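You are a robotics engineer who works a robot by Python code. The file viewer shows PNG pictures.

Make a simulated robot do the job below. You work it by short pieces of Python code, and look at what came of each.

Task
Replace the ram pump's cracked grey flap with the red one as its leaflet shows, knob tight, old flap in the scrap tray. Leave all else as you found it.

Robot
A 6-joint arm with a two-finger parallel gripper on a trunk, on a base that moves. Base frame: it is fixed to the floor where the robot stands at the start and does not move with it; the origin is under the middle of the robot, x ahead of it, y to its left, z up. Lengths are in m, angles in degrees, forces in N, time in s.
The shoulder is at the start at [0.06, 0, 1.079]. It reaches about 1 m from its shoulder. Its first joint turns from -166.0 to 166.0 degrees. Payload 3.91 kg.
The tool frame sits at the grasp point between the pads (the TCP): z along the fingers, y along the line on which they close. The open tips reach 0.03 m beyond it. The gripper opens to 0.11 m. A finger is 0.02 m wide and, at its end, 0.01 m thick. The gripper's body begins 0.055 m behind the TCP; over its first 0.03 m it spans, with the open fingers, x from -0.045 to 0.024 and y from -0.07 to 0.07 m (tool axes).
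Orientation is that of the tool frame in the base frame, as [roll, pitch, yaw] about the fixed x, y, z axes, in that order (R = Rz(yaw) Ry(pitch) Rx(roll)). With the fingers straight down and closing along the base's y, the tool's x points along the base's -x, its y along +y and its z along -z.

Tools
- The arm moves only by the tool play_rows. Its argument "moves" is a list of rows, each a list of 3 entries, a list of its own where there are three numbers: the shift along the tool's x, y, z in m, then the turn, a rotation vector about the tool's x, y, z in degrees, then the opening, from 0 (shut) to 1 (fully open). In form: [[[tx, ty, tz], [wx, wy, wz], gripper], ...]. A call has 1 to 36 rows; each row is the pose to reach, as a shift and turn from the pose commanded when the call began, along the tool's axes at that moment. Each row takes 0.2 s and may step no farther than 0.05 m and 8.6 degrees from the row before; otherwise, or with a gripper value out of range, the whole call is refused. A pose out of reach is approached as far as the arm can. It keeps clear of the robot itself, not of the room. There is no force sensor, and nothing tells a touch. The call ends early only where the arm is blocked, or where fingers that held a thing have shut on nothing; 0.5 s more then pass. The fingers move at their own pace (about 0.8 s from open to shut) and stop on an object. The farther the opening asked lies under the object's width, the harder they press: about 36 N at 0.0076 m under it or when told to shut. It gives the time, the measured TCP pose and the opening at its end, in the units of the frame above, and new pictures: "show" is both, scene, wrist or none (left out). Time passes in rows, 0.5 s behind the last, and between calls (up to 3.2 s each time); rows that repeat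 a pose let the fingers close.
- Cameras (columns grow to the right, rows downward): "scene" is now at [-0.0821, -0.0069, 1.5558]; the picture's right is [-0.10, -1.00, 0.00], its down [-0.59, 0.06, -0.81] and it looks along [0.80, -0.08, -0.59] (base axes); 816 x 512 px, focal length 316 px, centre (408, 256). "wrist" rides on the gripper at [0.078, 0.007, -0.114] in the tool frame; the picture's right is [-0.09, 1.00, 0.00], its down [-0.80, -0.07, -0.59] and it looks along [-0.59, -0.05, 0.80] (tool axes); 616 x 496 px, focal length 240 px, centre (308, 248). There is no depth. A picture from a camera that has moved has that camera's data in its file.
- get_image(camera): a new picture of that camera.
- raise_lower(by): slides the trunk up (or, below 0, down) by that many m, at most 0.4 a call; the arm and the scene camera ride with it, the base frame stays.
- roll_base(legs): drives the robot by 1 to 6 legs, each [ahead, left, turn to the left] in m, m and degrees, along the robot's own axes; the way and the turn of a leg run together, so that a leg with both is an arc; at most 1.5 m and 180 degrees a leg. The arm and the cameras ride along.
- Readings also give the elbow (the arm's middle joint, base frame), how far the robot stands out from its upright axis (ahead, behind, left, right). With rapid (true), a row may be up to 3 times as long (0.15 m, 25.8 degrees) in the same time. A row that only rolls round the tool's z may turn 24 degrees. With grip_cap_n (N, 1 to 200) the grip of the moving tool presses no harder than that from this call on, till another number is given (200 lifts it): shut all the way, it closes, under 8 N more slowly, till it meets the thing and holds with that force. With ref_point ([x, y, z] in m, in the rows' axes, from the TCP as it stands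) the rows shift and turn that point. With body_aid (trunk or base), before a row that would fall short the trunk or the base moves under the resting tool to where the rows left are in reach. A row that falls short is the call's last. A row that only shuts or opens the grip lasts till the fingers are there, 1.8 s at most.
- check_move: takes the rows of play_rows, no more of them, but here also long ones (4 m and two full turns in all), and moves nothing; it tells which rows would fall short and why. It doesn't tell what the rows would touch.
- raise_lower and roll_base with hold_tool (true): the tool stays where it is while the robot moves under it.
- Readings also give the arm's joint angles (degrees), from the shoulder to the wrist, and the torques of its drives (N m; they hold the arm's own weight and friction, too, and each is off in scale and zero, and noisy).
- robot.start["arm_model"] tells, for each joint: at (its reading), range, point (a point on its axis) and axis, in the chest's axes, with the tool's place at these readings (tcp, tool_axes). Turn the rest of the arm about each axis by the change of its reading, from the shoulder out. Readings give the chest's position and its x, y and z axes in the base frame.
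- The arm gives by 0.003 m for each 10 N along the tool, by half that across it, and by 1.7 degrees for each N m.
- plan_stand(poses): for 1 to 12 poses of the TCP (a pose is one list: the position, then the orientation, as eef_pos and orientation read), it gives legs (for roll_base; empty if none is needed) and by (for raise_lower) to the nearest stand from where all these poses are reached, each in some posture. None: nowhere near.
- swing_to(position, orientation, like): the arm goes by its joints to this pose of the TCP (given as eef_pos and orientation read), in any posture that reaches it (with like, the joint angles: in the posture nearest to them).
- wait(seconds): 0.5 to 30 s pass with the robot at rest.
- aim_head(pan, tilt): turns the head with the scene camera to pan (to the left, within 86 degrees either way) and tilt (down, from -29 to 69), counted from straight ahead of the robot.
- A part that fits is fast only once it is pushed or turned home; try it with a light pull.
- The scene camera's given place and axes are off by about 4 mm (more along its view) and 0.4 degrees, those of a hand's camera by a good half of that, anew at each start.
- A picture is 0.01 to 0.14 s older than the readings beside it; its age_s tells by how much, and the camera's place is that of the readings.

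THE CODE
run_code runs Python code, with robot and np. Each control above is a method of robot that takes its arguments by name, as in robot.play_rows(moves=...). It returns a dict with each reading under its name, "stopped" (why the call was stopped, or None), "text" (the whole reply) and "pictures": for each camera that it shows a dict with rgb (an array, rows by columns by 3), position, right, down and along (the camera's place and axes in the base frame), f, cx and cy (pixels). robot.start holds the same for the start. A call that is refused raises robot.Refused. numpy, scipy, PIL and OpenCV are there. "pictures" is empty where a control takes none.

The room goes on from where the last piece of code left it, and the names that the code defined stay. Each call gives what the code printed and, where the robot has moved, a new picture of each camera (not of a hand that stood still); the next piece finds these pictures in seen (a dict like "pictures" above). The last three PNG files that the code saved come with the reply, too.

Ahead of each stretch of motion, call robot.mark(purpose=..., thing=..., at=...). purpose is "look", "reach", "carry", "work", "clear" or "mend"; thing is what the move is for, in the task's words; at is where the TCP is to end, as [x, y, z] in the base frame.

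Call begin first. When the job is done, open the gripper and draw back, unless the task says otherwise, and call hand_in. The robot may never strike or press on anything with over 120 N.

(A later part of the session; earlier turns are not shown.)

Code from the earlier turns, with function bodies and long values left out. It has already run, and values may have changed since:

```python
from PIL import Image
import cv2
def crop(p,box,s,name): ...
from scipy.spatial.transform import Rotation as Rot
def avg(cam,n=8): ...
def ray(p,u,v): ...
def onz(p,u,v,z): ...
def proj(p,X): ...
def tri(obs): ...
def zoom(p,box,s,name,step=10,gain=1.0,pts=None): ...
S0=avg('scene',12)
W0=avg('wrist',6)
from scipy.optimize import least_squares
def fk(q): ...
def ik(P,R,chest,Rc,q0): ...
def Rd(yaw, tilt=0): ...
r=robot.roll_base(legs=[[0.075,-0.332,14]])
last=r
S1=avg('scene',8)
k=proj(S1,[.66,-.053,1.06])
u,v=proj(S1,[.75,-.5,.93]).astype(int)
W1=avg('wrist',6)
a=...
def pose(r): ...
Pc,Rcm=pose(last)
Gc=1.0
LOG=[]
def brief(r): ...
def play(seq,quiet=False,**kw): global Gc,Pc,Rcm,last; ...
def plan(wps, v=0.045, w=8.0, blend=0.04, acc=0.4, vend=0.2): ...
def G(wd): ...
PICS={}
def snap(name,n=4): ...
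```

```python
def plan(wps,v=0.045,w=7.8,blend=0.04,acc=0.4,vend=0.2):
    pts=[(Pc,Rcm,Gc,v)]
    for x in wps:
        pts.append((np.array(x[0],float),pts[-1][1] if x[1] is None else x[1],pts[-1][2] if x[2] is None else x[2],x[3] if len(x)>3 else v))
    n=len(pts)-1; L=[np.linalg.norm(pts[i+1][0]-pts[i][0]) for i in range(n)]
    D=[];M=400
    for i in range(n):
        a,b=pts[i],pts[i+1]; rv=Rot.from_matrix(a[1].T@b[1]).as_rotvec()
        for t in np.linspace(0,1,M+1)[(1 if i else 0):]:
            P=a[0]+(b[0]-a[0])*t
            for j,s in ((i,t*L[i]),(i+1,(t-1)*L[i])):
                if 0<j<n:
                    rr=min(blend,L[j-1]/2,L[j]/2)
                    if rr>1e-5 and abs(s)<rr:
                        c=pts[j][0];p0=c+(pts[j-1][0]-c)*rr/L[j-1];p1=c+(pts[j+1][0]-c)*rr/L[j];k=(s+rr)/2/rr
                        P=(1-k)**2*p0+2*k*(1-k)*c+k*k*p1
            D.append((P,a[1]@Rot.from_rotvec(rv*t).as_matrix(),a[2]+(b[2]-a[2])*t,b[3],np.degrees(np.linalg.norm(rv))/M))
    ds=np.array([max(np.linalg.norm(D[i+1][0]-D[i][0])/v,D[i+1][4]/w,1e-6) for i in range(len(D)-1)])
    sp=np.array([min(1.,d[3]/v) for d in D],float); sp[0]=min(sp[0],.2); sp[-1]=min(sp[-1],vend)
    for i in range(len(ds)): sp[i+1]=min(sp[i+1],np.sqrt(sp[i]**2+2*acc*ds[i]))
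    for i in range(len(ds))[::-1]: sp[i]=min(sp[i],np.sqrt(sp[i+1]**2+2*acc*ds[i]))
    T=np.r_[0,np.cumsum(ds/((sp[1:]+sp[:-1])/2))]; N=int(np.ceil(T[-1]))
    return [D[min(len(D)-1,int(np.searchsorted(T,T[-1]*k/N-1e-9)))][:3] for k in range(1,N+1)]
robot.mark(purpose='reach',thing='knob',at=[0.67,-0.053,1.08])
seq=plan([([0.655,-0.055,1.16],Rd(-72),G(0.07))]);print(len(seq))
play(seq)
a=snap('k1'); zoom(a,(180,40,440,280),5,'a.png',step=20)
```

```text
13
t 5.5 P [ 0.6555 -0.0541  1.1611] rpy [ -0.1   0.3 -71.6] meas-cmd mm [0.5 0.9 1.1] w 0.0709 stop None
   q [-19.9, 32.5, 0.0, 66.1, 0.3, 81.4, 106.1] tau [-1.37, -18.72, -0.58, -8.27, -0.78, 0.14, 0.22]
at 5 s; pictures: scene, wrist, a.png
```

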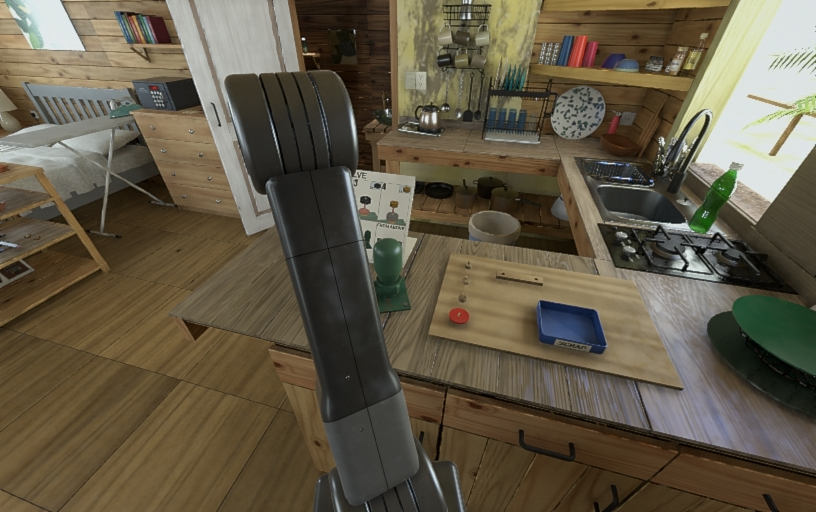

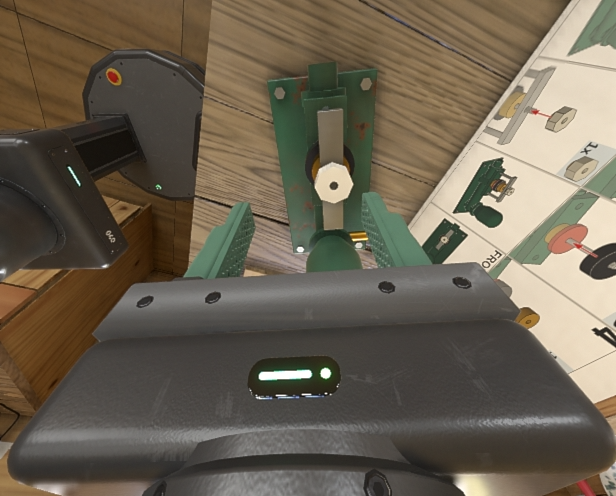

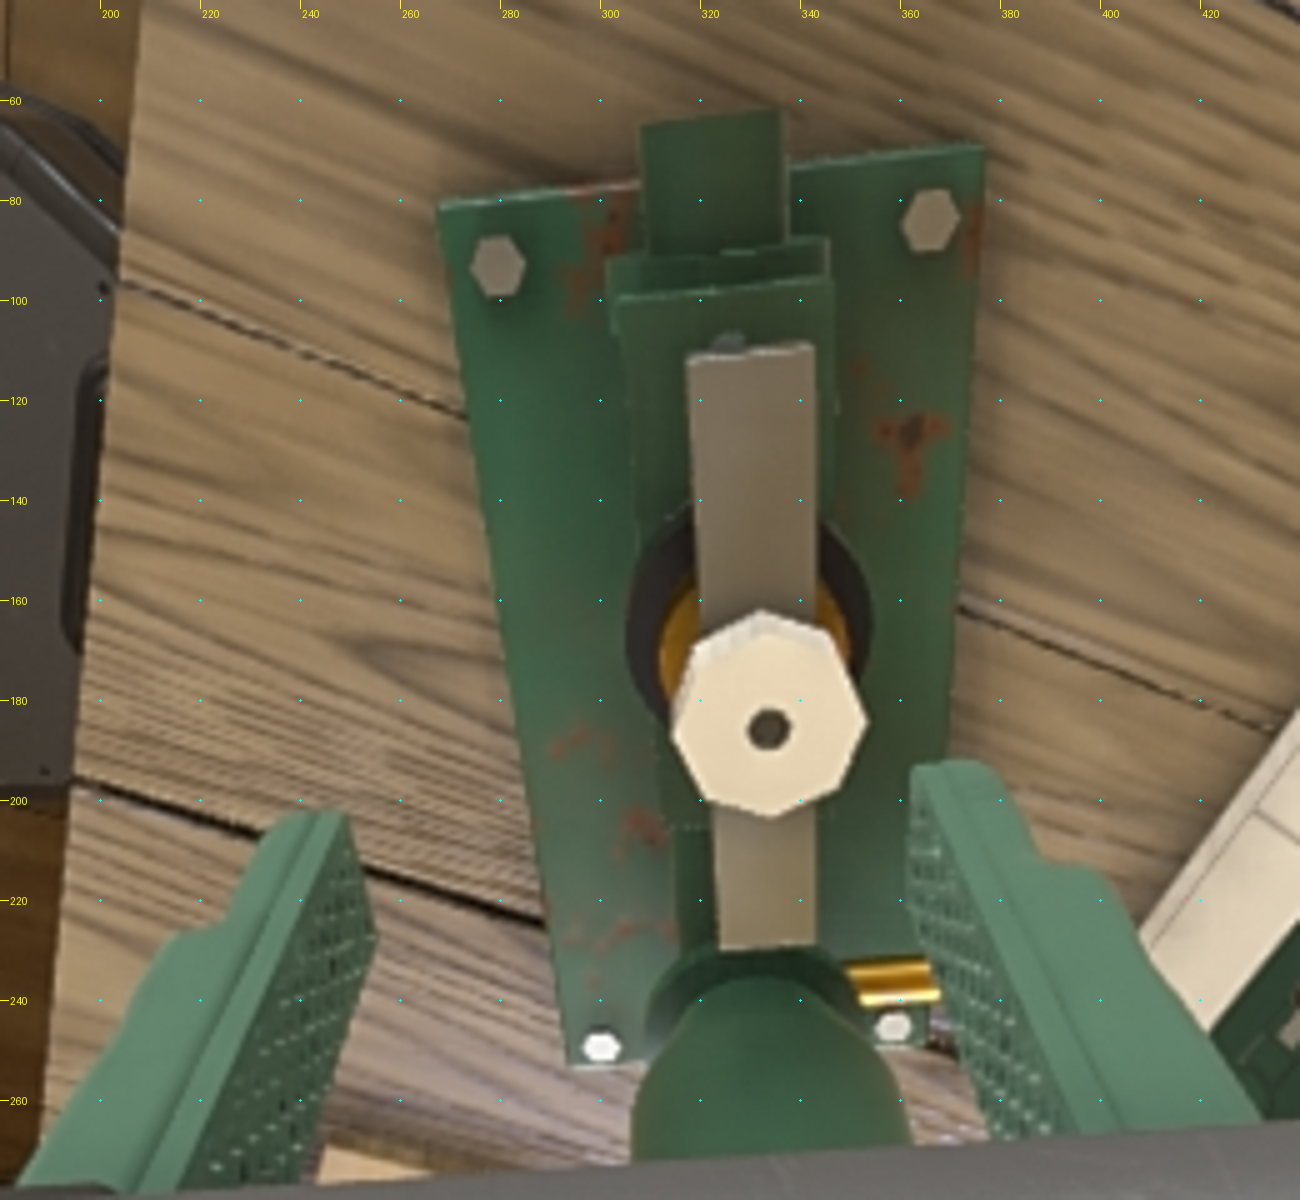

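```python
a=PICS['k1']
im=Image.fromarray(a['rgb']).crop((410,0,616,340)).resize((824,1360),Image.BICUBIC).rotate(100,expand=True,resample=Image.BICUBIC);im.save('a.png')
print(tri([(a,333.7,185.8),(S1,335.8,256.8)]),tri([(a,333.7,185.8),(S0,397.7,239.5)]))
print(tri([(a,300.3,249.3),(S1,405.8,303.5)]),tri([(a,300.3,249.3),(W0,75.5,340.5),(S0,456.5,274.3)]))
K=tri([(a,333.7,185.8),(S1,335.8,256.8)])[0]
for uv in [(353.7,184),(348,197),(334.5,203.4),(321,199.5),(314.4,186.8)]:
    d=onz(a,*uv,K[2])-K;print(np.linalg.norm(d),np.degrees(np.arctan2(d[1],d[0])))
c=[onz(a,*uv,K[2]-.018) for uv in [(317.6,112),(342.8,109.5),(343,229),(324,230)]];print(np.array(c),np.mean(c,0))
def intool(p):
    q=dict(p);R=p['R'];q['position']=R.T@(p['position']-p['P'])
    for k in ['right','down','along']: q[k]=R.T@p[k]
    return q
at=intool(a);print({k:at[k] for k in ['position','right','down','along','f']})
for uv,y in [((249,202.5),-.0355),((255.5,227),-.0355),((362.3,193),.0355),((361.3,220),.0355)]:
    o,d=ray(at,*uv);print(o+d*(y-o[1])/d[1],onz(at,*uv,.03))
```

```text
(array([ 0.6803, -0.0556,  1.0591]), [array([-0.5, -1.1]), array([ 0.3, -0.2])]) (array([ 0.6808, -0.0552,  1.0584]), [array([ 0.1, -1.7]), array([ 0.5, -0.2])])
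(array([ 0.6849, -0.2426,  0.9112]), [array([-0.3, -0.5]), array([ 0.2, -0.2])]) (array([ 0.6823, -0.2426,  0.9123]), [array([-1.6, -0.3]), array([2. , 0.6]), array([ 0.9, -0.1])])
0.018946650651041282 15.43468684423518
0.01928570217739164 -25.995863256886338
0.01906802560364944 -69.40184776145094
0.018379290586441097 -112.97085080891394
0.017562410934533708 -160.07727938889735
[[ 0.6523 -0.0036  1.0411]
 [ 0.6725  0.0031  1.0411]
 [ 0.7097 -0.1095  1.0411]
 [ 0.6891 -0.1157  1.0411]] [ 0.6809 -0.0564  1.0411]
{'position': array([ 0.0771,  0.0072, -0.112 ]), 'right': array([-0.0887,  0.996 , -0.0011]), 'down': array([-0.8009, -0.072 , -0.5945]), 'along': array([-0.5921, -0.052 ,  0.8041]), 'f': 239.7}
[ 0.014  -0.0355  0.0262] [ 0.0123 -0.0367  0.03  ]
[-0.0043 -0.0355  0.0267] [-0.0063 -0.0365  0.03  ]
[0.0133 0.0355 0.0278] [0.0123 0.0359 0.03  ]
[-0.0053  0.0355  0.0268] [-0.0072  0.0361  0.03  ]
at 5 s; pictures: a.png
```

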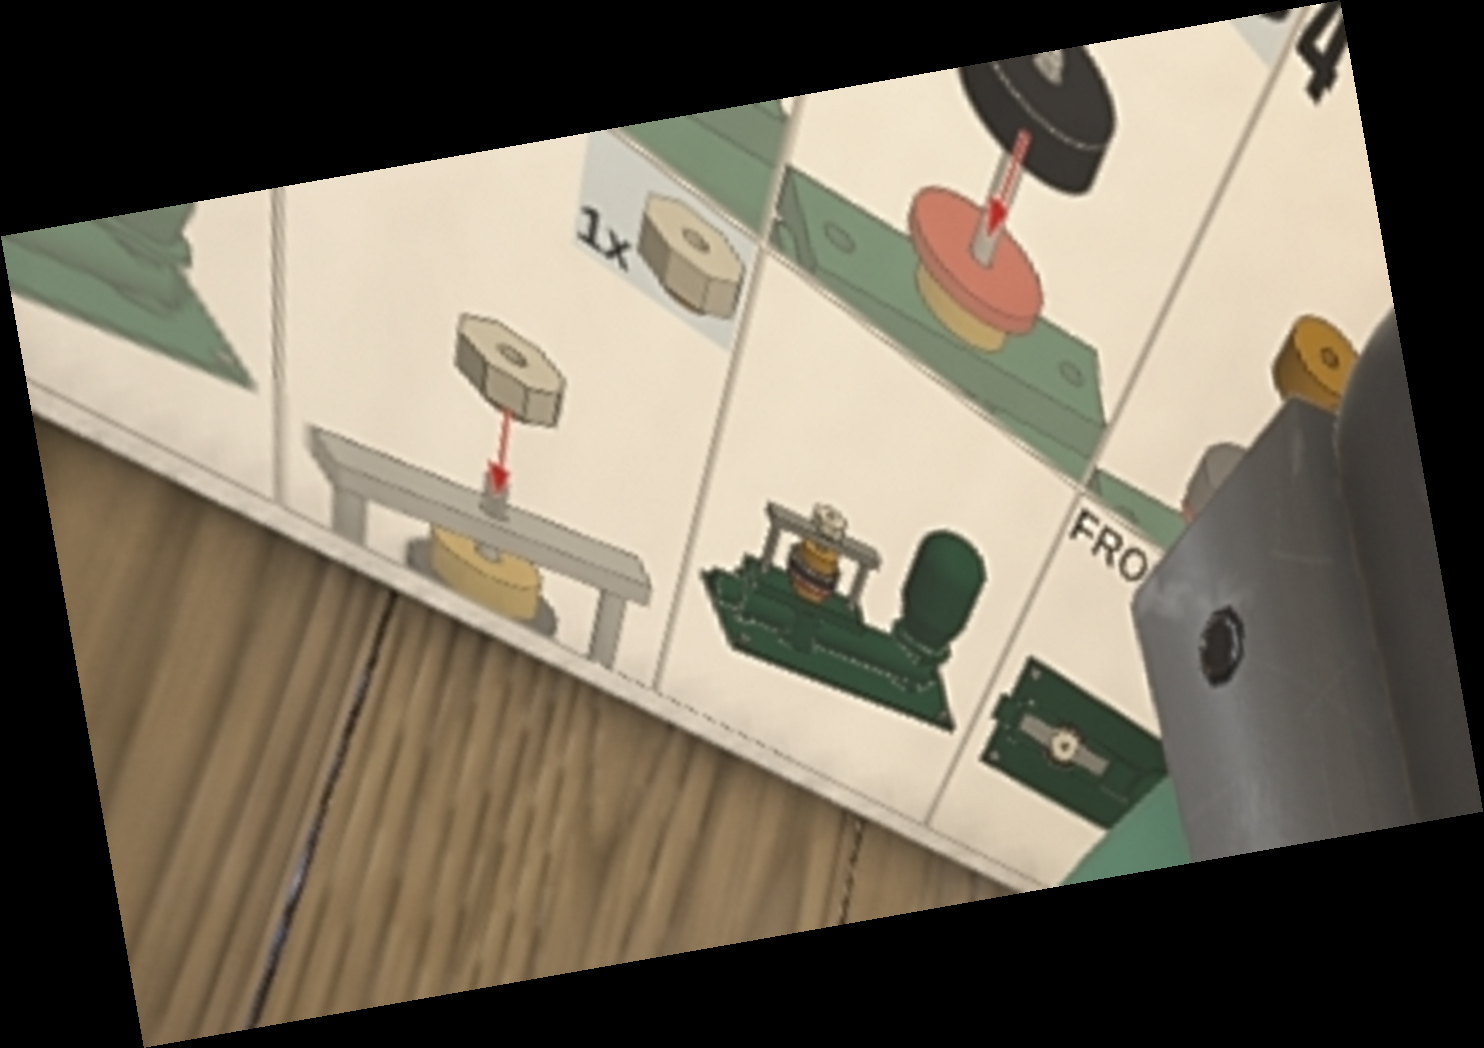

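```python
CH=np.array(last['chest position']);RCH=np.array(last['chest axes']).T
print(ik(np.array([.681,-.058,1.075]),Rd(-138),CH,RCH,last['joint angles']))
seq=plan([([0.6805,-0.0585,1.107],Rd(-137.5),G(0.055))]);print(len(seq))
rows=[[(Rcm.T@(P-Pc)).tolist(),np.degrees(Rot.from_matrix(Rcm.T@R).as_rotvec()).tolist(),float(g)] for P,R,g in seq]
c=robot.check_move(moves=rows);print(c['text'])
```

```text
(array([-18.4,  39.4,   0. ,  69.5,  -0.1,  71.1, 171. ]), np.float64(0.0))
10
every row is in reach
at 5 s; pictures: scene, wrist
```

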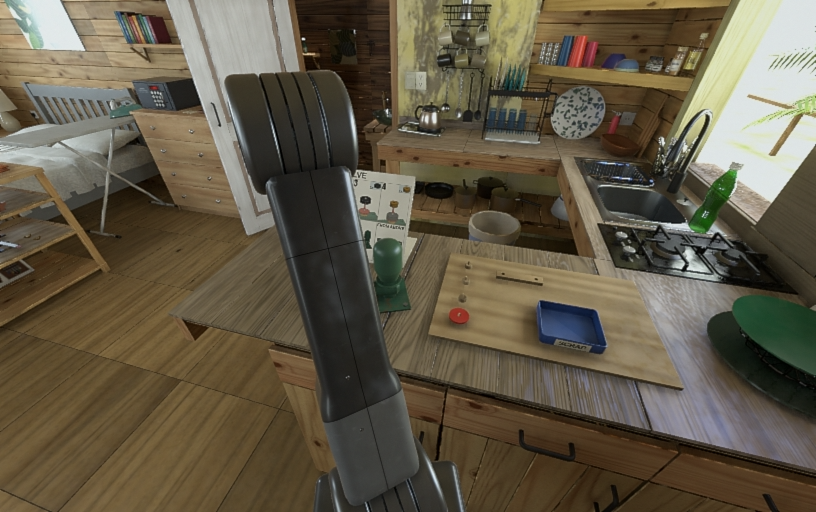

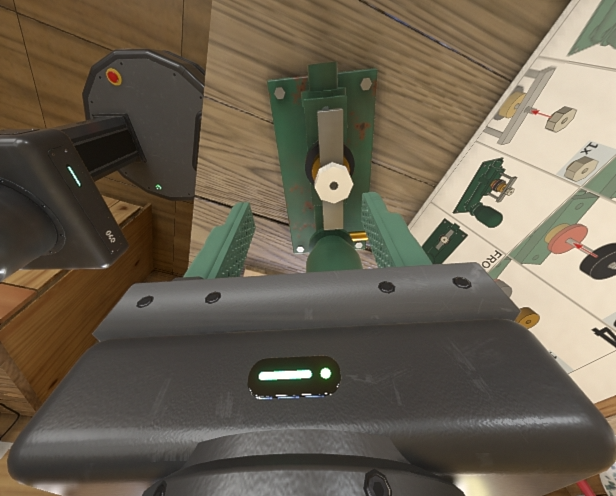

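```python
play(seq)
b=snap('k2'); zoom(b,(190,60,430,280),5.5,'a.png',step=10)
```

```text
t 9.2 P [ 0.6805 -0.059   1.1067] rpy [  -0.1    0.1 -137.6] meas-cmd mm [ 0.  -0.5 -0.3] w 0.0536 stop None
   q [-18.2, 37.3, 0.0, 67.3, 0.1, 75.2, 170.3] tau [-0.44, -20.52, -0.55, -8.61, -0.69, 0.28, 0.19]
at 9 s; pictures: scene, wrist, a.png
```

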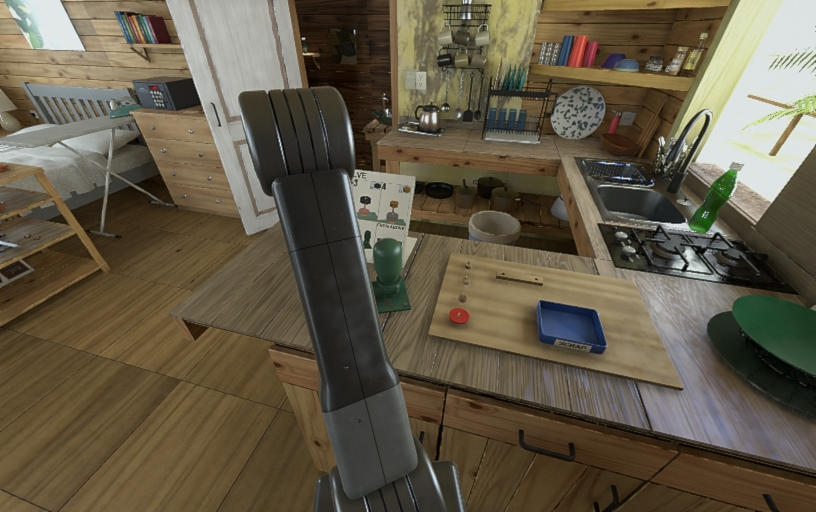

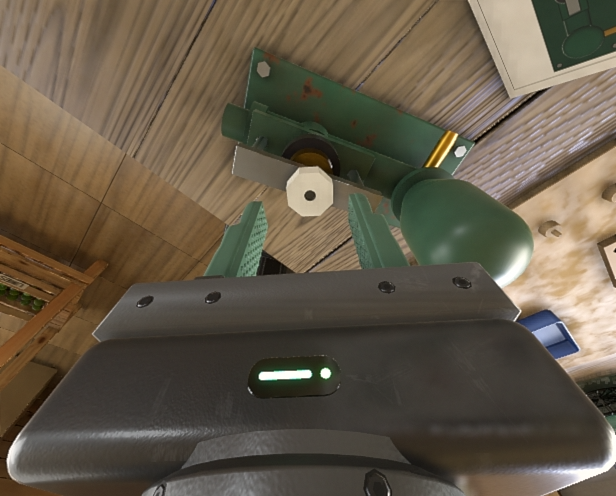

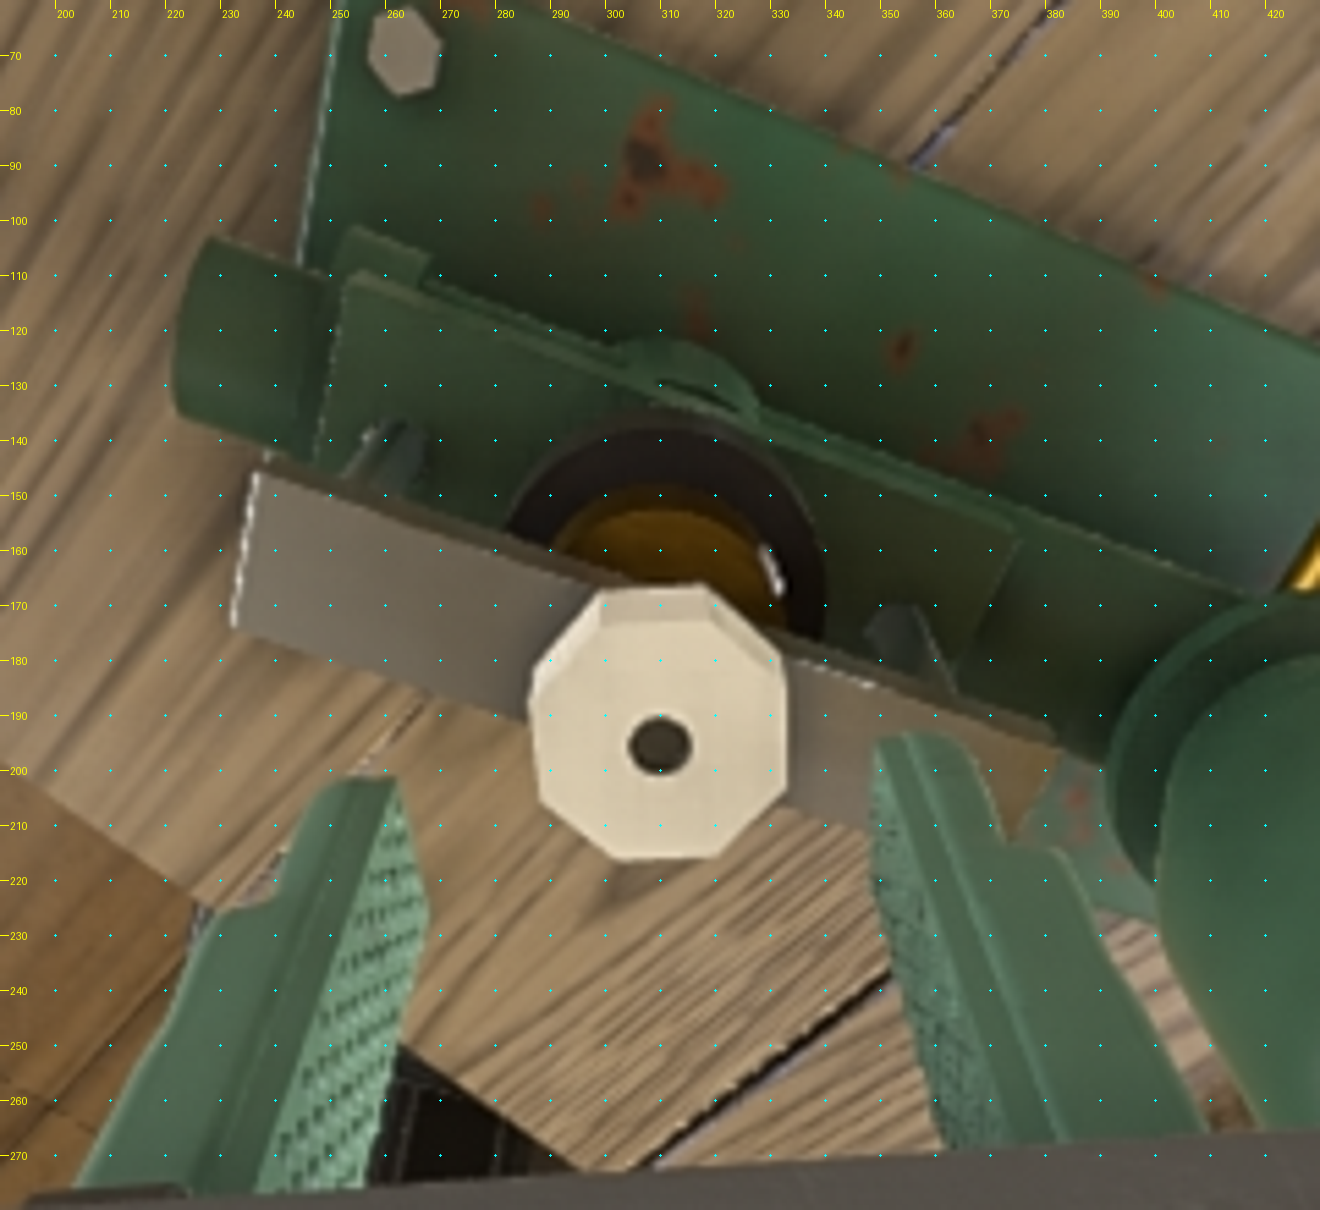

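```python
def Rcam(p): return np.array([p['right'],p['down'],p['along']]).T
for n in PICS: 
    t=intool(PICS[n]);print(t['position'],t['along'],t['right'])
RCT=Rot.from_matrix([Rcam(intool(PICS[n])) for n in PICS]).mean().as_matrix(); TCT=np.mean([intool(PICS[n])['position'] for n in PICS],0)
def rect(p,z,x0,x1,y0,y1,res):
    xs=np.arange(x0,x1,res);ys=np.arange(y0,y1,res);X,Y=np.meshgrid(xs,ys)
    W=np.stack([X,Y,np.full_like(X,z)],-1);uv=proj(p,W).astype(np.float32)-.5
    bad=((W-p['position'])@p['along']<.02);uv[bad]=-10
    return cv2.remap(p['rgb'],uv[...,0],uv[...,1],cv2.INTER_CUBIC),W,uv
def match(p,q,z,box,res=.001,h=14,s=10,thr=.88):
    A,W,ua=rect(p,z,*box,res);B,_,ub=rect(q,z,*box,res)
    def hp(I):
        g=np.log(cv2.cvtColor(I,cv2.COLOR_RGB2GRAY).astype(np.float32)+10);return cv2.GaussianBlur(g,(0,0),1.)-cv2.GaussianBlur(g,(0,0),5)
    ga,gb=hp(A),hp(B)
    ok=lambda u:(u[...,0]>3)&(u[...,0]<612)&(u[...,1]>3)&((u[...,1]<255)|((u[...,1]<330)&((u[...,0]<85)|(u[...,0]>545))))
    m=cv2.erode((ok(ua)&ok(ub)).astype(np.uint8),np.ones((2*h+9,2*h+9),np.uint8));m[:h+s+1]=0;m[-h-s-1:]=0;m[:,:h+s+1]=0;m[:,-h-s-1:]=0
    c=cv2.goodFeaturesToTrack(ga,400,.0005,10,mask=m,blockSize=13);out=[]
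    if c is None: return out
    for x,y in c[:,0].astype(int):
        r=cv2.matchTemplate(gb[y-h-s:y+h+s+1,x-h-s:x+h+s+1],ga[y-h:y+h+1,x-h:x+h+1],cv2.TM_CCOEFF_NORMED)
        j,i=np.unravel_index(r.argmax(),r.shape)
        if r.max()<thr or min(i,j)==0 or max(i,j)==2*s: continue
        H=np.array([[r[j,i+1]+r[j,i-1]-2*r[j,i],(r[j+1,i+1]+r[j-1,i-1]-r[j+1,i-1]-r[j-1,i+1])/4],[0,r[j+1,i]+r[j-1,i]-2*r[j,i]]]);H[1,0]=H[0,1]
        if np.linalg.eigvalsh(H).max()>-.012: continue
        d=-np.linalg.solve(H,[(r[j,i+1]-r[j,i-1])/2,(r[j+1,i]-r[j-1,i])/2])
        if np.abs(d).max()>1: continue
        out.append((proj(p,W[y,x]),proj(q,W[y,x]+[(i-s+d[0])*res,(j-s+d[1])*res,0])))
    return out
m=match(a,b,.9,(.5,.95,-.35,.2));print(len(m))
for u,v in m[:40]: print(np.round(u),tri([(a,*u),(b,*v)]))
Image.fromarray(np.hstack([rect(a,.9,.5,.95,-.35,.2,.0007)[0],rect(b,.9,.5,.95,-.35,.2,.0007)[0]])).save('a.png')
TR={'knob':{'k1':(333.7,185.8),'k2':(310,195.5)},'b1':{'k1':(317.6,112),'k2':(232,174.5)},'b2':{'k1':(342.8,109.5),'k2':(236.7,145.8)},'b3':{'k1':(343,229),'k2':(383.3,196.5)},'bolt':{'k1':(366,84),'k2':(263.7,69.3)}}
for k,t in TR.items(): print(k,tri([(PICS[n],*uv) for n,uv in t.items()]))
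```

```text
[ 0.0771  0.0072 -0.112 ] [-0.5921 -0.052   0.8041] [-0.0887  0.996  -0.0011]
[ 0.0788  0.0066 -0.1132] [-0.5914 -0.0514  0.8048] [-0.0878  0.9961 -0.001 ]
20
[366.  84.] (array([0.7143, 0.0273, 0.8955]), [array([ 0.6, -1. ]), array([0.7, 1.2])])
[412. 212.] (array([ 0.8728, -0.1364,  0.8765]), [array([ 0.2, -0.5]), array([0.4, 0.7])])
[373.  75.] (array([0.7204, 0.0382, 0.8953]), [array([ 0.6, -0.9]), array([0.6, 1.1])])
[361. 126.] (array([ 0.7264, -0.0208,  0.8908]), [array([ 0.5, -0.9]), array([0.6, 1. ])])
[407. 217.] (array([ 0.8698, -0.1482,  0.8762]), [array([ 0.2, -0.5]), array([0.4, 0.7])])
[362.  69.] (array([0.7041, 0.0412, 0.8953]), [array([ 0.5, -0.8]), array([0.6, 0.9])])
[260. 200.] (array([ 0.5984, -0.174 ,  0.8844]), [array([ 0.1, -0.4]), array([0.3, 0.3])])
[255. 192.] (array([ 0.587 , -0.1604,  0.8844]), [array([ 0.1, -0.5]), array([0.3, 0.3])])
[249. 195.] (array([ 0.5787, -0.1674,  0.8849]), [array([ 0.1, -0.5]), array([0.3, 0.3])])
[248. 189.] (array([ 0.5755, -0.1573,  0.8844]), [array([ 0.1, -0.5]), array([0.3, 0.3])])
[252. 184.] (array([ 0.5809, -0.1465,  0.8851]), [array([ 0.1, -0.5]), array([0.3, 0.4])])
[250. 155.] (array([ 0.5751, -0.0971,  0.8938]), [array([ 0.1, -0.6]), array([0.3, 0.4])])
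[370.  57.] (array([0.7101, 0.0549, 0.8909]), [array([ 0.6, -1. ]), array([0.7, 1.2])])
[250. 163.] (array([ 0.576 , -0.1104,  0.8934]), [array([ 0.1, -0.6]), array([0.3, 0.4])])
[407. 200.] (array([ 0.8502, -0.1147,  0.881 ]), [array([ 0.2, -0.5]), array([0.4, 0.7])])
[379.  38.] (array([0.7125, 0.0728, 0.8986]), [array([ 0.4, -0.6]), array([0.4, 0.7])])
[241. 147.] (array([ 0.5588, -0.0927,  0.8836]), [array([ 0.2, -0.7]), array([0.4, 0.5])])
[380. 146.] (array([ 0.768 , -0.0417,  0.8825]), [array([ 0.4, -0.7]), array([0.5, 1. ])])
[404. 191.] (array([ 0.8379, -0.1   ,  0.8806]), [array([ 0.3, -0.5]), array([0.4, 0.8])])
[390. 192.] (array([ 0.8151, -0.1076,  0.8799]), [array([ 0.3, -0.5]), array([0.4, 0.7])])
knob (array([ 0.6832, -0.0593,  1.0487]), [array([ 0.3, -1. ]), array([0.8, 0.9])])
b1 (array([ 0.6532, -0.0037,  1.0307]), [array([ 0.6, -1.2]), array([0.9, 1. ])])
b2 (array([0.6745, 0.0034, 1.0296]), [array([ 0.8, -1.4]), array([1.1, 1.4])])
b3 (array([ 0.7136, -0.1155,  1.0283]), [array([ 0.2, -0.8]), array([0.8, 0.8])])
bolt (array([0.7149, 0.0277, 0.8942]), [array([ 0.7, -1. ]), array([0.7, 1.2])])
at 9 s; pictures: a.png
```

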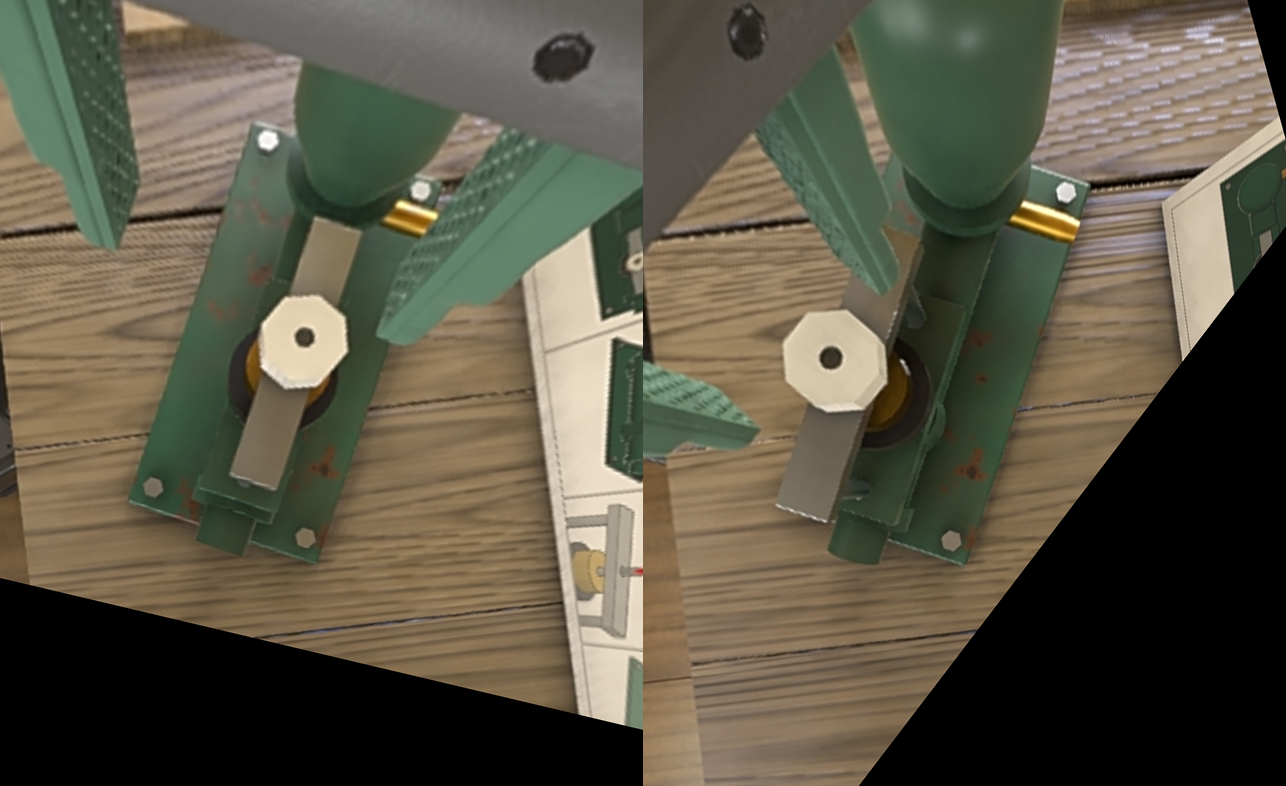

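```python
for n,p in PICS.items():
    print(n,p['Rc'].T@(p['position']-p['Pc']),p['Rc'].T@p['along'],p['Rc'].T@p['right'])
P0,R0=pose(robot.start);print(R0.T@(W0['position']-P0),R0.T@W0['along'],R0.T@W0['right'])
R1=Rot.from_euler('xyz',[-179.8,.1,-165.4],degrees=True).as_matrix();print(R1.T@(W1['position']-[0.244,0.1372,1.1619]),R1.T@W1['along'])
TCT=np.array([.078,.007,-.1135])
from scipy.sparse import lil_matrix
PL=[]  # tracks on the counter plane
for u,v in m:
    X=tri([(a,*u),(b,*v)])[0]
    if not (355<u[0]<376 and 72<u[1]<130): PL.append({'k1':u,'k2':v})
FING=[((249,202.5),1,-.0709/2),((255.5,227),-1,-.0709/2),((362.3,193),1,.0709/2),((361.3,220),-1,.0709/2),((262,201.3),1,-.0536/2),((268,226),-1,-.0536/2),((349,194),1,.0536/2),((348,220),-1,.0536/2)]
HE=np.zeros(6);DP={}
def cam(p,he=None,dp=None):
    he=HE if he is None else he
    R=Rcam(p);U,_,V=np.linalg.svd(R);R=U@V
    o=p['position']+R@he[:3];R=R@Rot.from_rotvec(he[3:]).as_matrix()
    if dp is not None: o=o+dp[:3];R=Rot.from_rotvec(dp[3:]).as_matrix()@R
    q=dict(p);q['position']=o;q['right'],q['down'],q['along']=R.T;return q
def toolcam(he=None,rgb=None):
    return cam(dict(position=TCT,right=RCT[:,0],down=RCT[:,1],along=RCT[:,2],f=239.7,cx=308.,cy=248.,rgb=rgb),he)
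def C(n): return cam(PICS[n],HE,DP.get(n))
def triq(obs):
    A=np.zeros((3,3));b=np.zeros(3)
    for p,uv in obs:
        o,d=ray(p,*uv);M=np.eye(3)-np.outer(d,d);A+=M;b+=M@o
    return np.linalg.solve(A,b)
def BA(usef=True,sp=.0003,sr=.05):
    global HE,DP,ZC
    names=sorted({n for t in list(TR.values())+PL for n in t})
    def f(x):
        he=x[:6];cs={n:cam(PICS[n],he,x[9+6*i:15+6*i]) for i,n in enumerate(names)}
        r=[he[:3]/[.002,.002,.003],he[3:]/np.radians(.25),(x[9:].reshape(-1,6)/([sp]*3+[np.radians(sr)]*3)).ravel(),[(x[7]-.0098)/.0005,(x[8]-.03)/.001]]
        for t in TR.values():
            o=[(cs[n],uv) for n,uv in t.items()];X=triq(o);r+=[(proj(p,X)-uv)/.3 for p,uv in o]
        for t in PL:
            X=np.mean([onz(cs[n],*uv,x[6]) for n,uv in t.items()],0)
            for n,uv in t.items():
                e=(proj(cs[n],X)-uv)/.2;r.append(e/(1+e@e/4)**.25)
        if usef:
            tc=toolcam(he);r+=[(proj(tc,[s*x[7],y,x[8]])-uv)/1. for uv,s,y in FING]
        return np.concatenate(r)
    x0=np.r_[HE,.895,.0098,.03,np.zeros(6*len(names))]
    s=least_squares(f,x0,x_scale=.001);x=s.x;HE=x[:6];ZC=x[6];DP={n:x[9+6*i:15+6*i] for i,n in enumerate(names)}
    sd=np.sqrt(np.diag(np.linalg.inv(s.jac.T@s.jac)))
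    print('cost',round(s.cost,1),len(s.fun),'HE mm',HE[:3]*1e3,np.degrees(HE[3:]),'sd',sd[:3]*1e3,'zc',x[6:9],sd[6],'cam in tool',toolcam()['position'])
    for n in names: print('  ',n,np.round(DP[n][:3]*1e3,2),np.round(np.degrees(DP[n][3:]),2))
    for k,t in TR.items(): 
        X,e=tri([(C(n),*uv) for n,uv in t.items()]);print(k,X,np.abs(e).max())
BA(False);BA(True)
```

```text
k1 [ 0.0772  0.0076 -0.1135] [-0.5883 -0.0493  0.8071] [-0.0818  0.9966  0.0011]
k2 [ 0.0782  0.0073 -0.113 ] [-0.5899 -0.0539  0.8057] [-0.0896  0.9959  0.0009]
[ 0.0785  0.0086 -0.1124] [-0.5922 -0.0536  0.8041] [-0.0895  0.9959  0.0004]
[ 0.078   0.0086 -0.1135] [-0.591  -0.0518  0.805 ]
cost 47.9 108 HE mm [ 2.1887 -0.8888 -1.4604] [-0.5429  0.055  -0.0353] sd [0.6676 1.6274 2.3072] zc [0.8967 0.0098 0.03  ] 0.0038177281621458847 cam in tool [ 0.0794  0.0093 -0.1141]
   k1 [-0.01  0.05 -0.05] [-0.01 -0.    0.07]
   k2 [ 0.01 -0.05  0.05] [-0.01  0.   -0.07]
knob [ 0.6853 -0.0597  1.0517] 0.1
b1 [ 0.6552 -0.0047  1.0332] 0.0
b2 [0.6765 0.0023 1.0318] 0.1
b3 [ 0.7154 -0.1147  1.0335] 0.2
bolt [0.7161 0.0253 0.9008] 0.1
cost 65.2 124 HE mm [0.9409 1.0073 4.6787] [-0.3592  0.0746 -0.1431] sd [0.4221 0.6559 1.1956] zc [0.9035 0.0095 0.0297] 0.0021680714233279046 cam in tool [ 0.0743  0.0076 -0.1103]
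   k1 [-0.08  0.54 -0.49] [0.05 0.02 0.07]
   k2 [ 0.08 -0.54  0.49] [-0.06  0.01 -0.04]
knob [ 0.6833 -0.0604  1.055 ] 0.1
b1 [ 0.6542 -0.0075  1.0369] 0.0
b2 [ 0.6747 -0.0007  1.0358] 0.2
b3 [ 0.7124 -0.1132  1.0373] 0.4
bolt [0.7128 0.0219 0.9084] 0.0
at 9 s; pictures: none, as the robot has not moved
```

```python
def toolpose(n):
    c=C(n);t=toolcam();R=Rcam(c)@Rcam(t).T;return c['position']-R@t['position'],R
def pt(k): return triq([(C(n),uv) for n,uv in TR[k].items()])
for sp,sr in [(.0003,.15),(.0008,.05),(.0006,.12)]:
    BA(True,sp,sr);P,R=toolpose('k2');print('tool',P,Rot.from_matrix(R@np.diag([-1.,1,-1])).as_euler('xyz',degrees=True),'knob in tool',R.T@(pt('knob')-P),pt('knob')-P,'len',np.linalg.norm(pt('b2')-pt('b3')),np.linalg.norm(pt('b2')-pt('b1')))
K=pt('knob')
for uv in [(318.5,172.5),(332.7,185),(333,203),(320,215.8),(302,216.7),(288.2,205),(286.3,187.5),(299,174)]:
    d=onz(C('k2'),*uv,K[2])-K;print(round(np.linalg.norm(d),4),np.degrees(np.arctan2(d[1],d[0]))%45)
zoom(b,(235,180,385,240),9,'a.png')
```

```text
cost 59.1 124 HE mm [1.4732 0.6025 4.9493] [-0.5157 -0.1478 -0.2318] sd [0.4804 0.7006 1.2031] zc [0.9053 0.0095 0.0297] 0.0025160935172718066 cam in tool [ 0.0745  0.0082 -0.1099]
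   k1 [-0.09  0.34 -0.39] [0.16 0.06 0.15]
   k2 [ 0.09 -0.34  0.39] [-0.2   0.1  -0.02]
knob [ 0.6829 -0.0605  1.0551] 0.1
b1 [ 0.6537 -0.0078  1.0372] 0.0
b2 [ 0.6742 -0.001   1.0359] 0.2
b3 [ 0.7117 -0.1132  1.0375] 0.3
bolt [0.7115 0.0214 0.9092] 0.0
tool [ 0.6807 -0.0588  1.107 ] [  -0.0198   -0.0814 -137.5896] knob in tool [0.0005 0.0027 0.0519] [ 0.0021 -0.0017 -0.0519] len 0.11832365314883496 0.02155680345785475
cost 54.8 124 HE mm [0.7465 0.573  5.694 ] [-0.5247  0.0489 -0.0591] sd [0.4225 0.6561 1.2204] zc [0.9064 0.0094 0.0296] 0.0037603875049940128 cam in tool [ 0.0741  0.0074 -0.1093]
   k1 [-0.22  0.99 -1.07] [0.   0.   0.07]
   k2 [ 0.22 -0.99  1.07] [-0.02  0.01 -0.07]
knob [ 0.6829 -0.0607  1.0551] 0.0
b1 [ 0.6541 -0.0081  1.0373] 0.0
b2 [ 0.6745 -0.0013  1.036 ] 0.1
b3 [ 0.7118 -0.1133  1.0376] 0.2
bolt [0.7123 0.0207 0.9104] 0.1
tool [ 0.681  -0.0591  1.1074] [  -0.0895    0.1126 -137.639 ] knob in tool [0.0003 0.0026 0.0523] [ 0.0019 -0.0016 -0.0523] len 0.1180684470215436 0.021464337197522262
cost 54.5 124 HE mm [1.0191 0.5666 5.4679] [-0.5279 -0.0294 -0.122 ] sd [0.4809 0.6866 1.2163] zc [0.9067 0.0095 0.0296] 0.003277329721187448 cam in tool [ 0.0742  0.0077 -0.1094]
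   k1 [-0.21  0.78 -0.9 ] [0.04 0.01 0.12]
   k2 [ 0.21 -0.78  0.9 ] [-0.1   0.05 -0.07]
knob [ 0.6829 -0.0606  1.0552] 0.0
b1 [ 0.654  -0.008   1.0374] 0.0
b2 [ 0.6743 -0.0013  1.0361] 0.2
b3 [ 0.7117 -0.1132  1.0378] 0.2
bolt [0.712  0.0208 0.9103] 0.1
tool [ 0.6809 -0.059   1.1074] [  -0.0653    0.0246 -137.6393] knob in tool [0.0004 0.0026 0.0521] [ 0.002  -0.0016 -0.0521] len 0.1180359450862228 0.021478858832932574
0.0178 18.625753225528257
0.0178 18.862463352879466
0.018 18.12377659866104
0.0184 17.25902457520195
0.0185 18.30874425448775
0.0179 17.585733331238316
0.0179 17.533946553870578
0.0175 18.073716388782287
at 9 s; pictures: a.png
```

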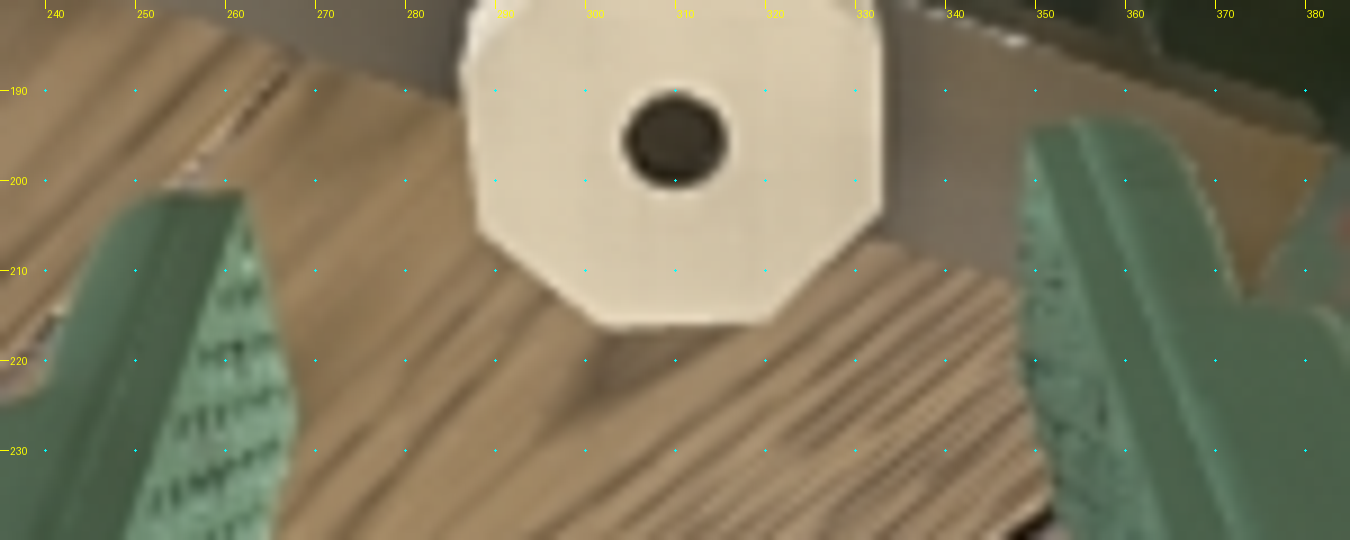

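```python
play(plan([([0.6825,-0.0601,1.0727],Rd(-138.3),G(0.046))],v=.02,blend=0))
c=snap('k3'); zoom(c,(230,130,390,270),8,'a.png',pts=[proj(C('k3'),pt(k)) for k in TR]+[proj(toolcam(),[0,0,z]) for z in (.0175,.03)])
print([proj(C('k3'),pt(k)) for k in TR])
```

```text
t 10.4 P [ 0.6823 -0.0605  1.0715] rpy [  -0.    -0.3 -138.2] meas-cmd mm [-0.2 -0.4 -1.2] w 0.046 stop None
   q [-17.9, 39.5, 0.0, 69.5, 0.1, 71.1, 170.5] tau [-0.8, -21.53, -0.5, -8.17, -0.67, 0.13, 0.18]
[array([306.2181, 221.2722]), array([214.9675, 195.618 ]), array([219.087 , 163.3709]), array([392.5583, 219.1748]), array([255.1662,  70.8091])]
at 10 s; pictures: scene, wrist, a.png
```

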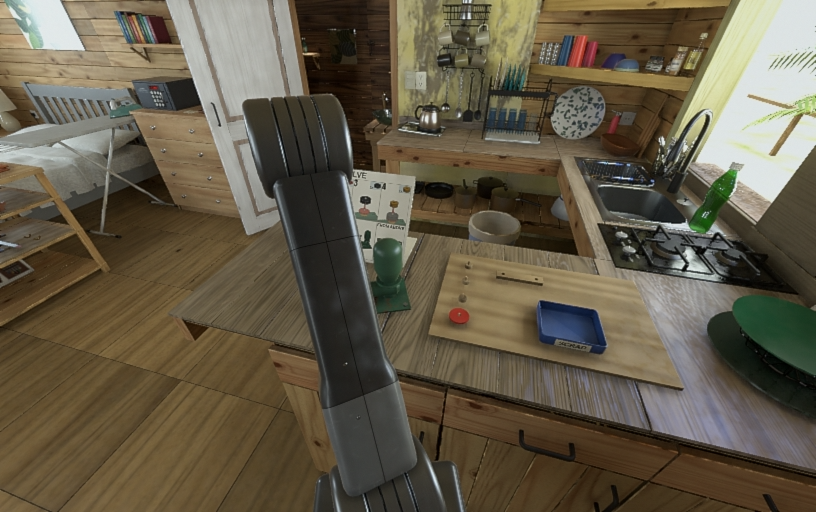

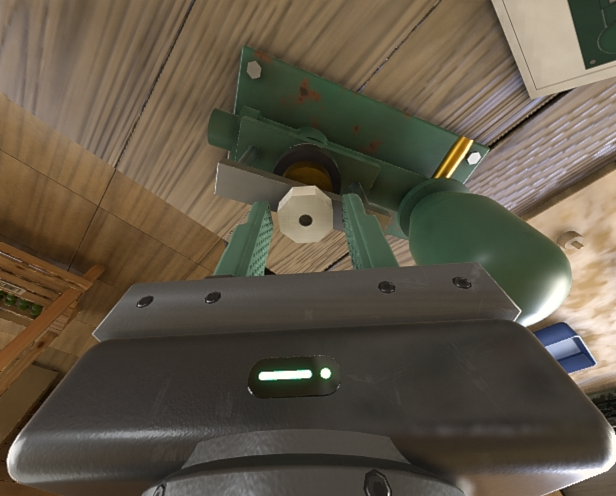

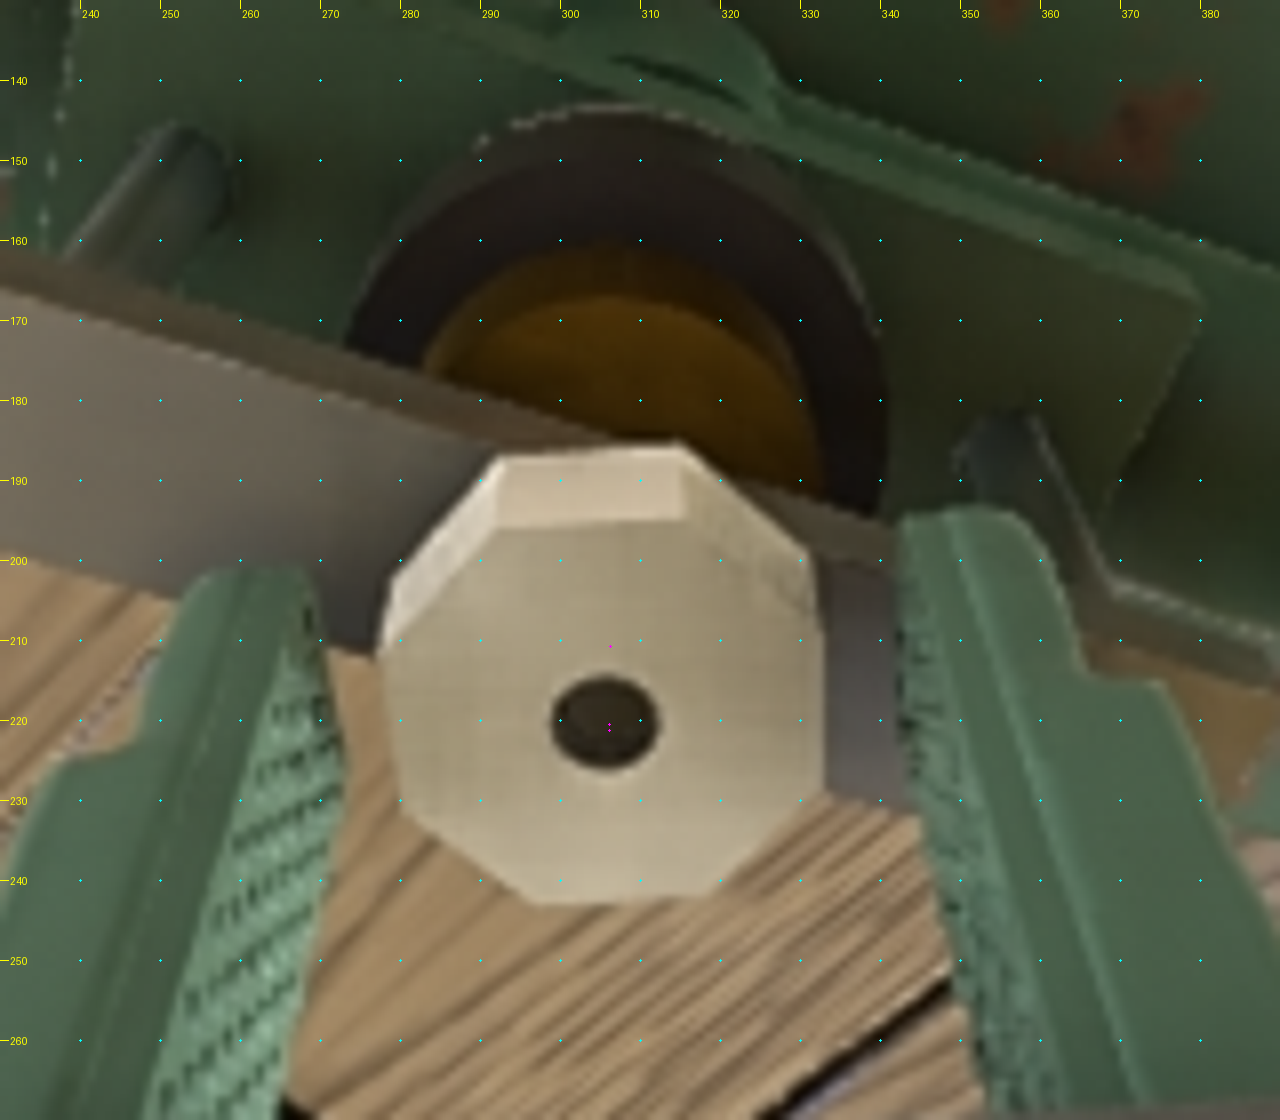

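```python
TR['knob']['k3']=(305.7,220.4)
robot.mark(purpose='work',thing='knob',at=[0.6825,-0.0601,1.075])
def turn(y0,y1,dz,g,step=18,P=None):
    P=Pc.copy() if P is None else np.array(P);n=int(np.ceil(abs(y1-y0)/step))+1
    w=np.ones(n);w[0]=w[-1]=.5;t=np.cumsum(w)/w.sum()
    return [(P+[0,0,dz*k],Rd(y0+(y1-y0)*k),g) for k in t]
play([(Pc.copy(),Rcm.copy(),0.)]);snap('k4')
play(turn(-138.3,-20,.0007,0.,step=14));d=snap('k5')
def two(names,box,s,fn,**kw):
    ims=[]
    for n in names: zoom(PICS[n],box,s,'/tmp/t.bmp',**kw);ims.append(np.array(Image.open('/tmp/t.bmp')))
    Image.fromarray(np.hstack(ims)).save(fn)
two(['k4','k5'],(245,140,365,265),6,'a.png')
```

```text
t 11.2 P [ 0.6819 -0.0603  1.0719] rpy [  -0.3   -0.1 -138.4] meas-cmd mm [-0.6 -0.2 -0.8] w 0.0339 stop None
   q [-17.9, 39.5, 0.0, 69.5, 0.1, 71.2, 170.8] tau [0.14, -20.78, -0.42, -8.24, -0.75, 0.38, 0.22]
t 13.6 P [ 0.684  -0.0614  1.0734] rpy [ -0.1   0.  -19.7] meas-cmd mm [ 1.5 -1.3  0. ] w 0.0339 stop None
   q [-17.9, 39.5, 0.0, 69.4, 0.0, 71.2, 52.2] tau [-0.59, -21.37, -0.35, -7.08, -0.55, 1.04, 0.28]
at 14 s; pictures: scene, wrist, a.png
```

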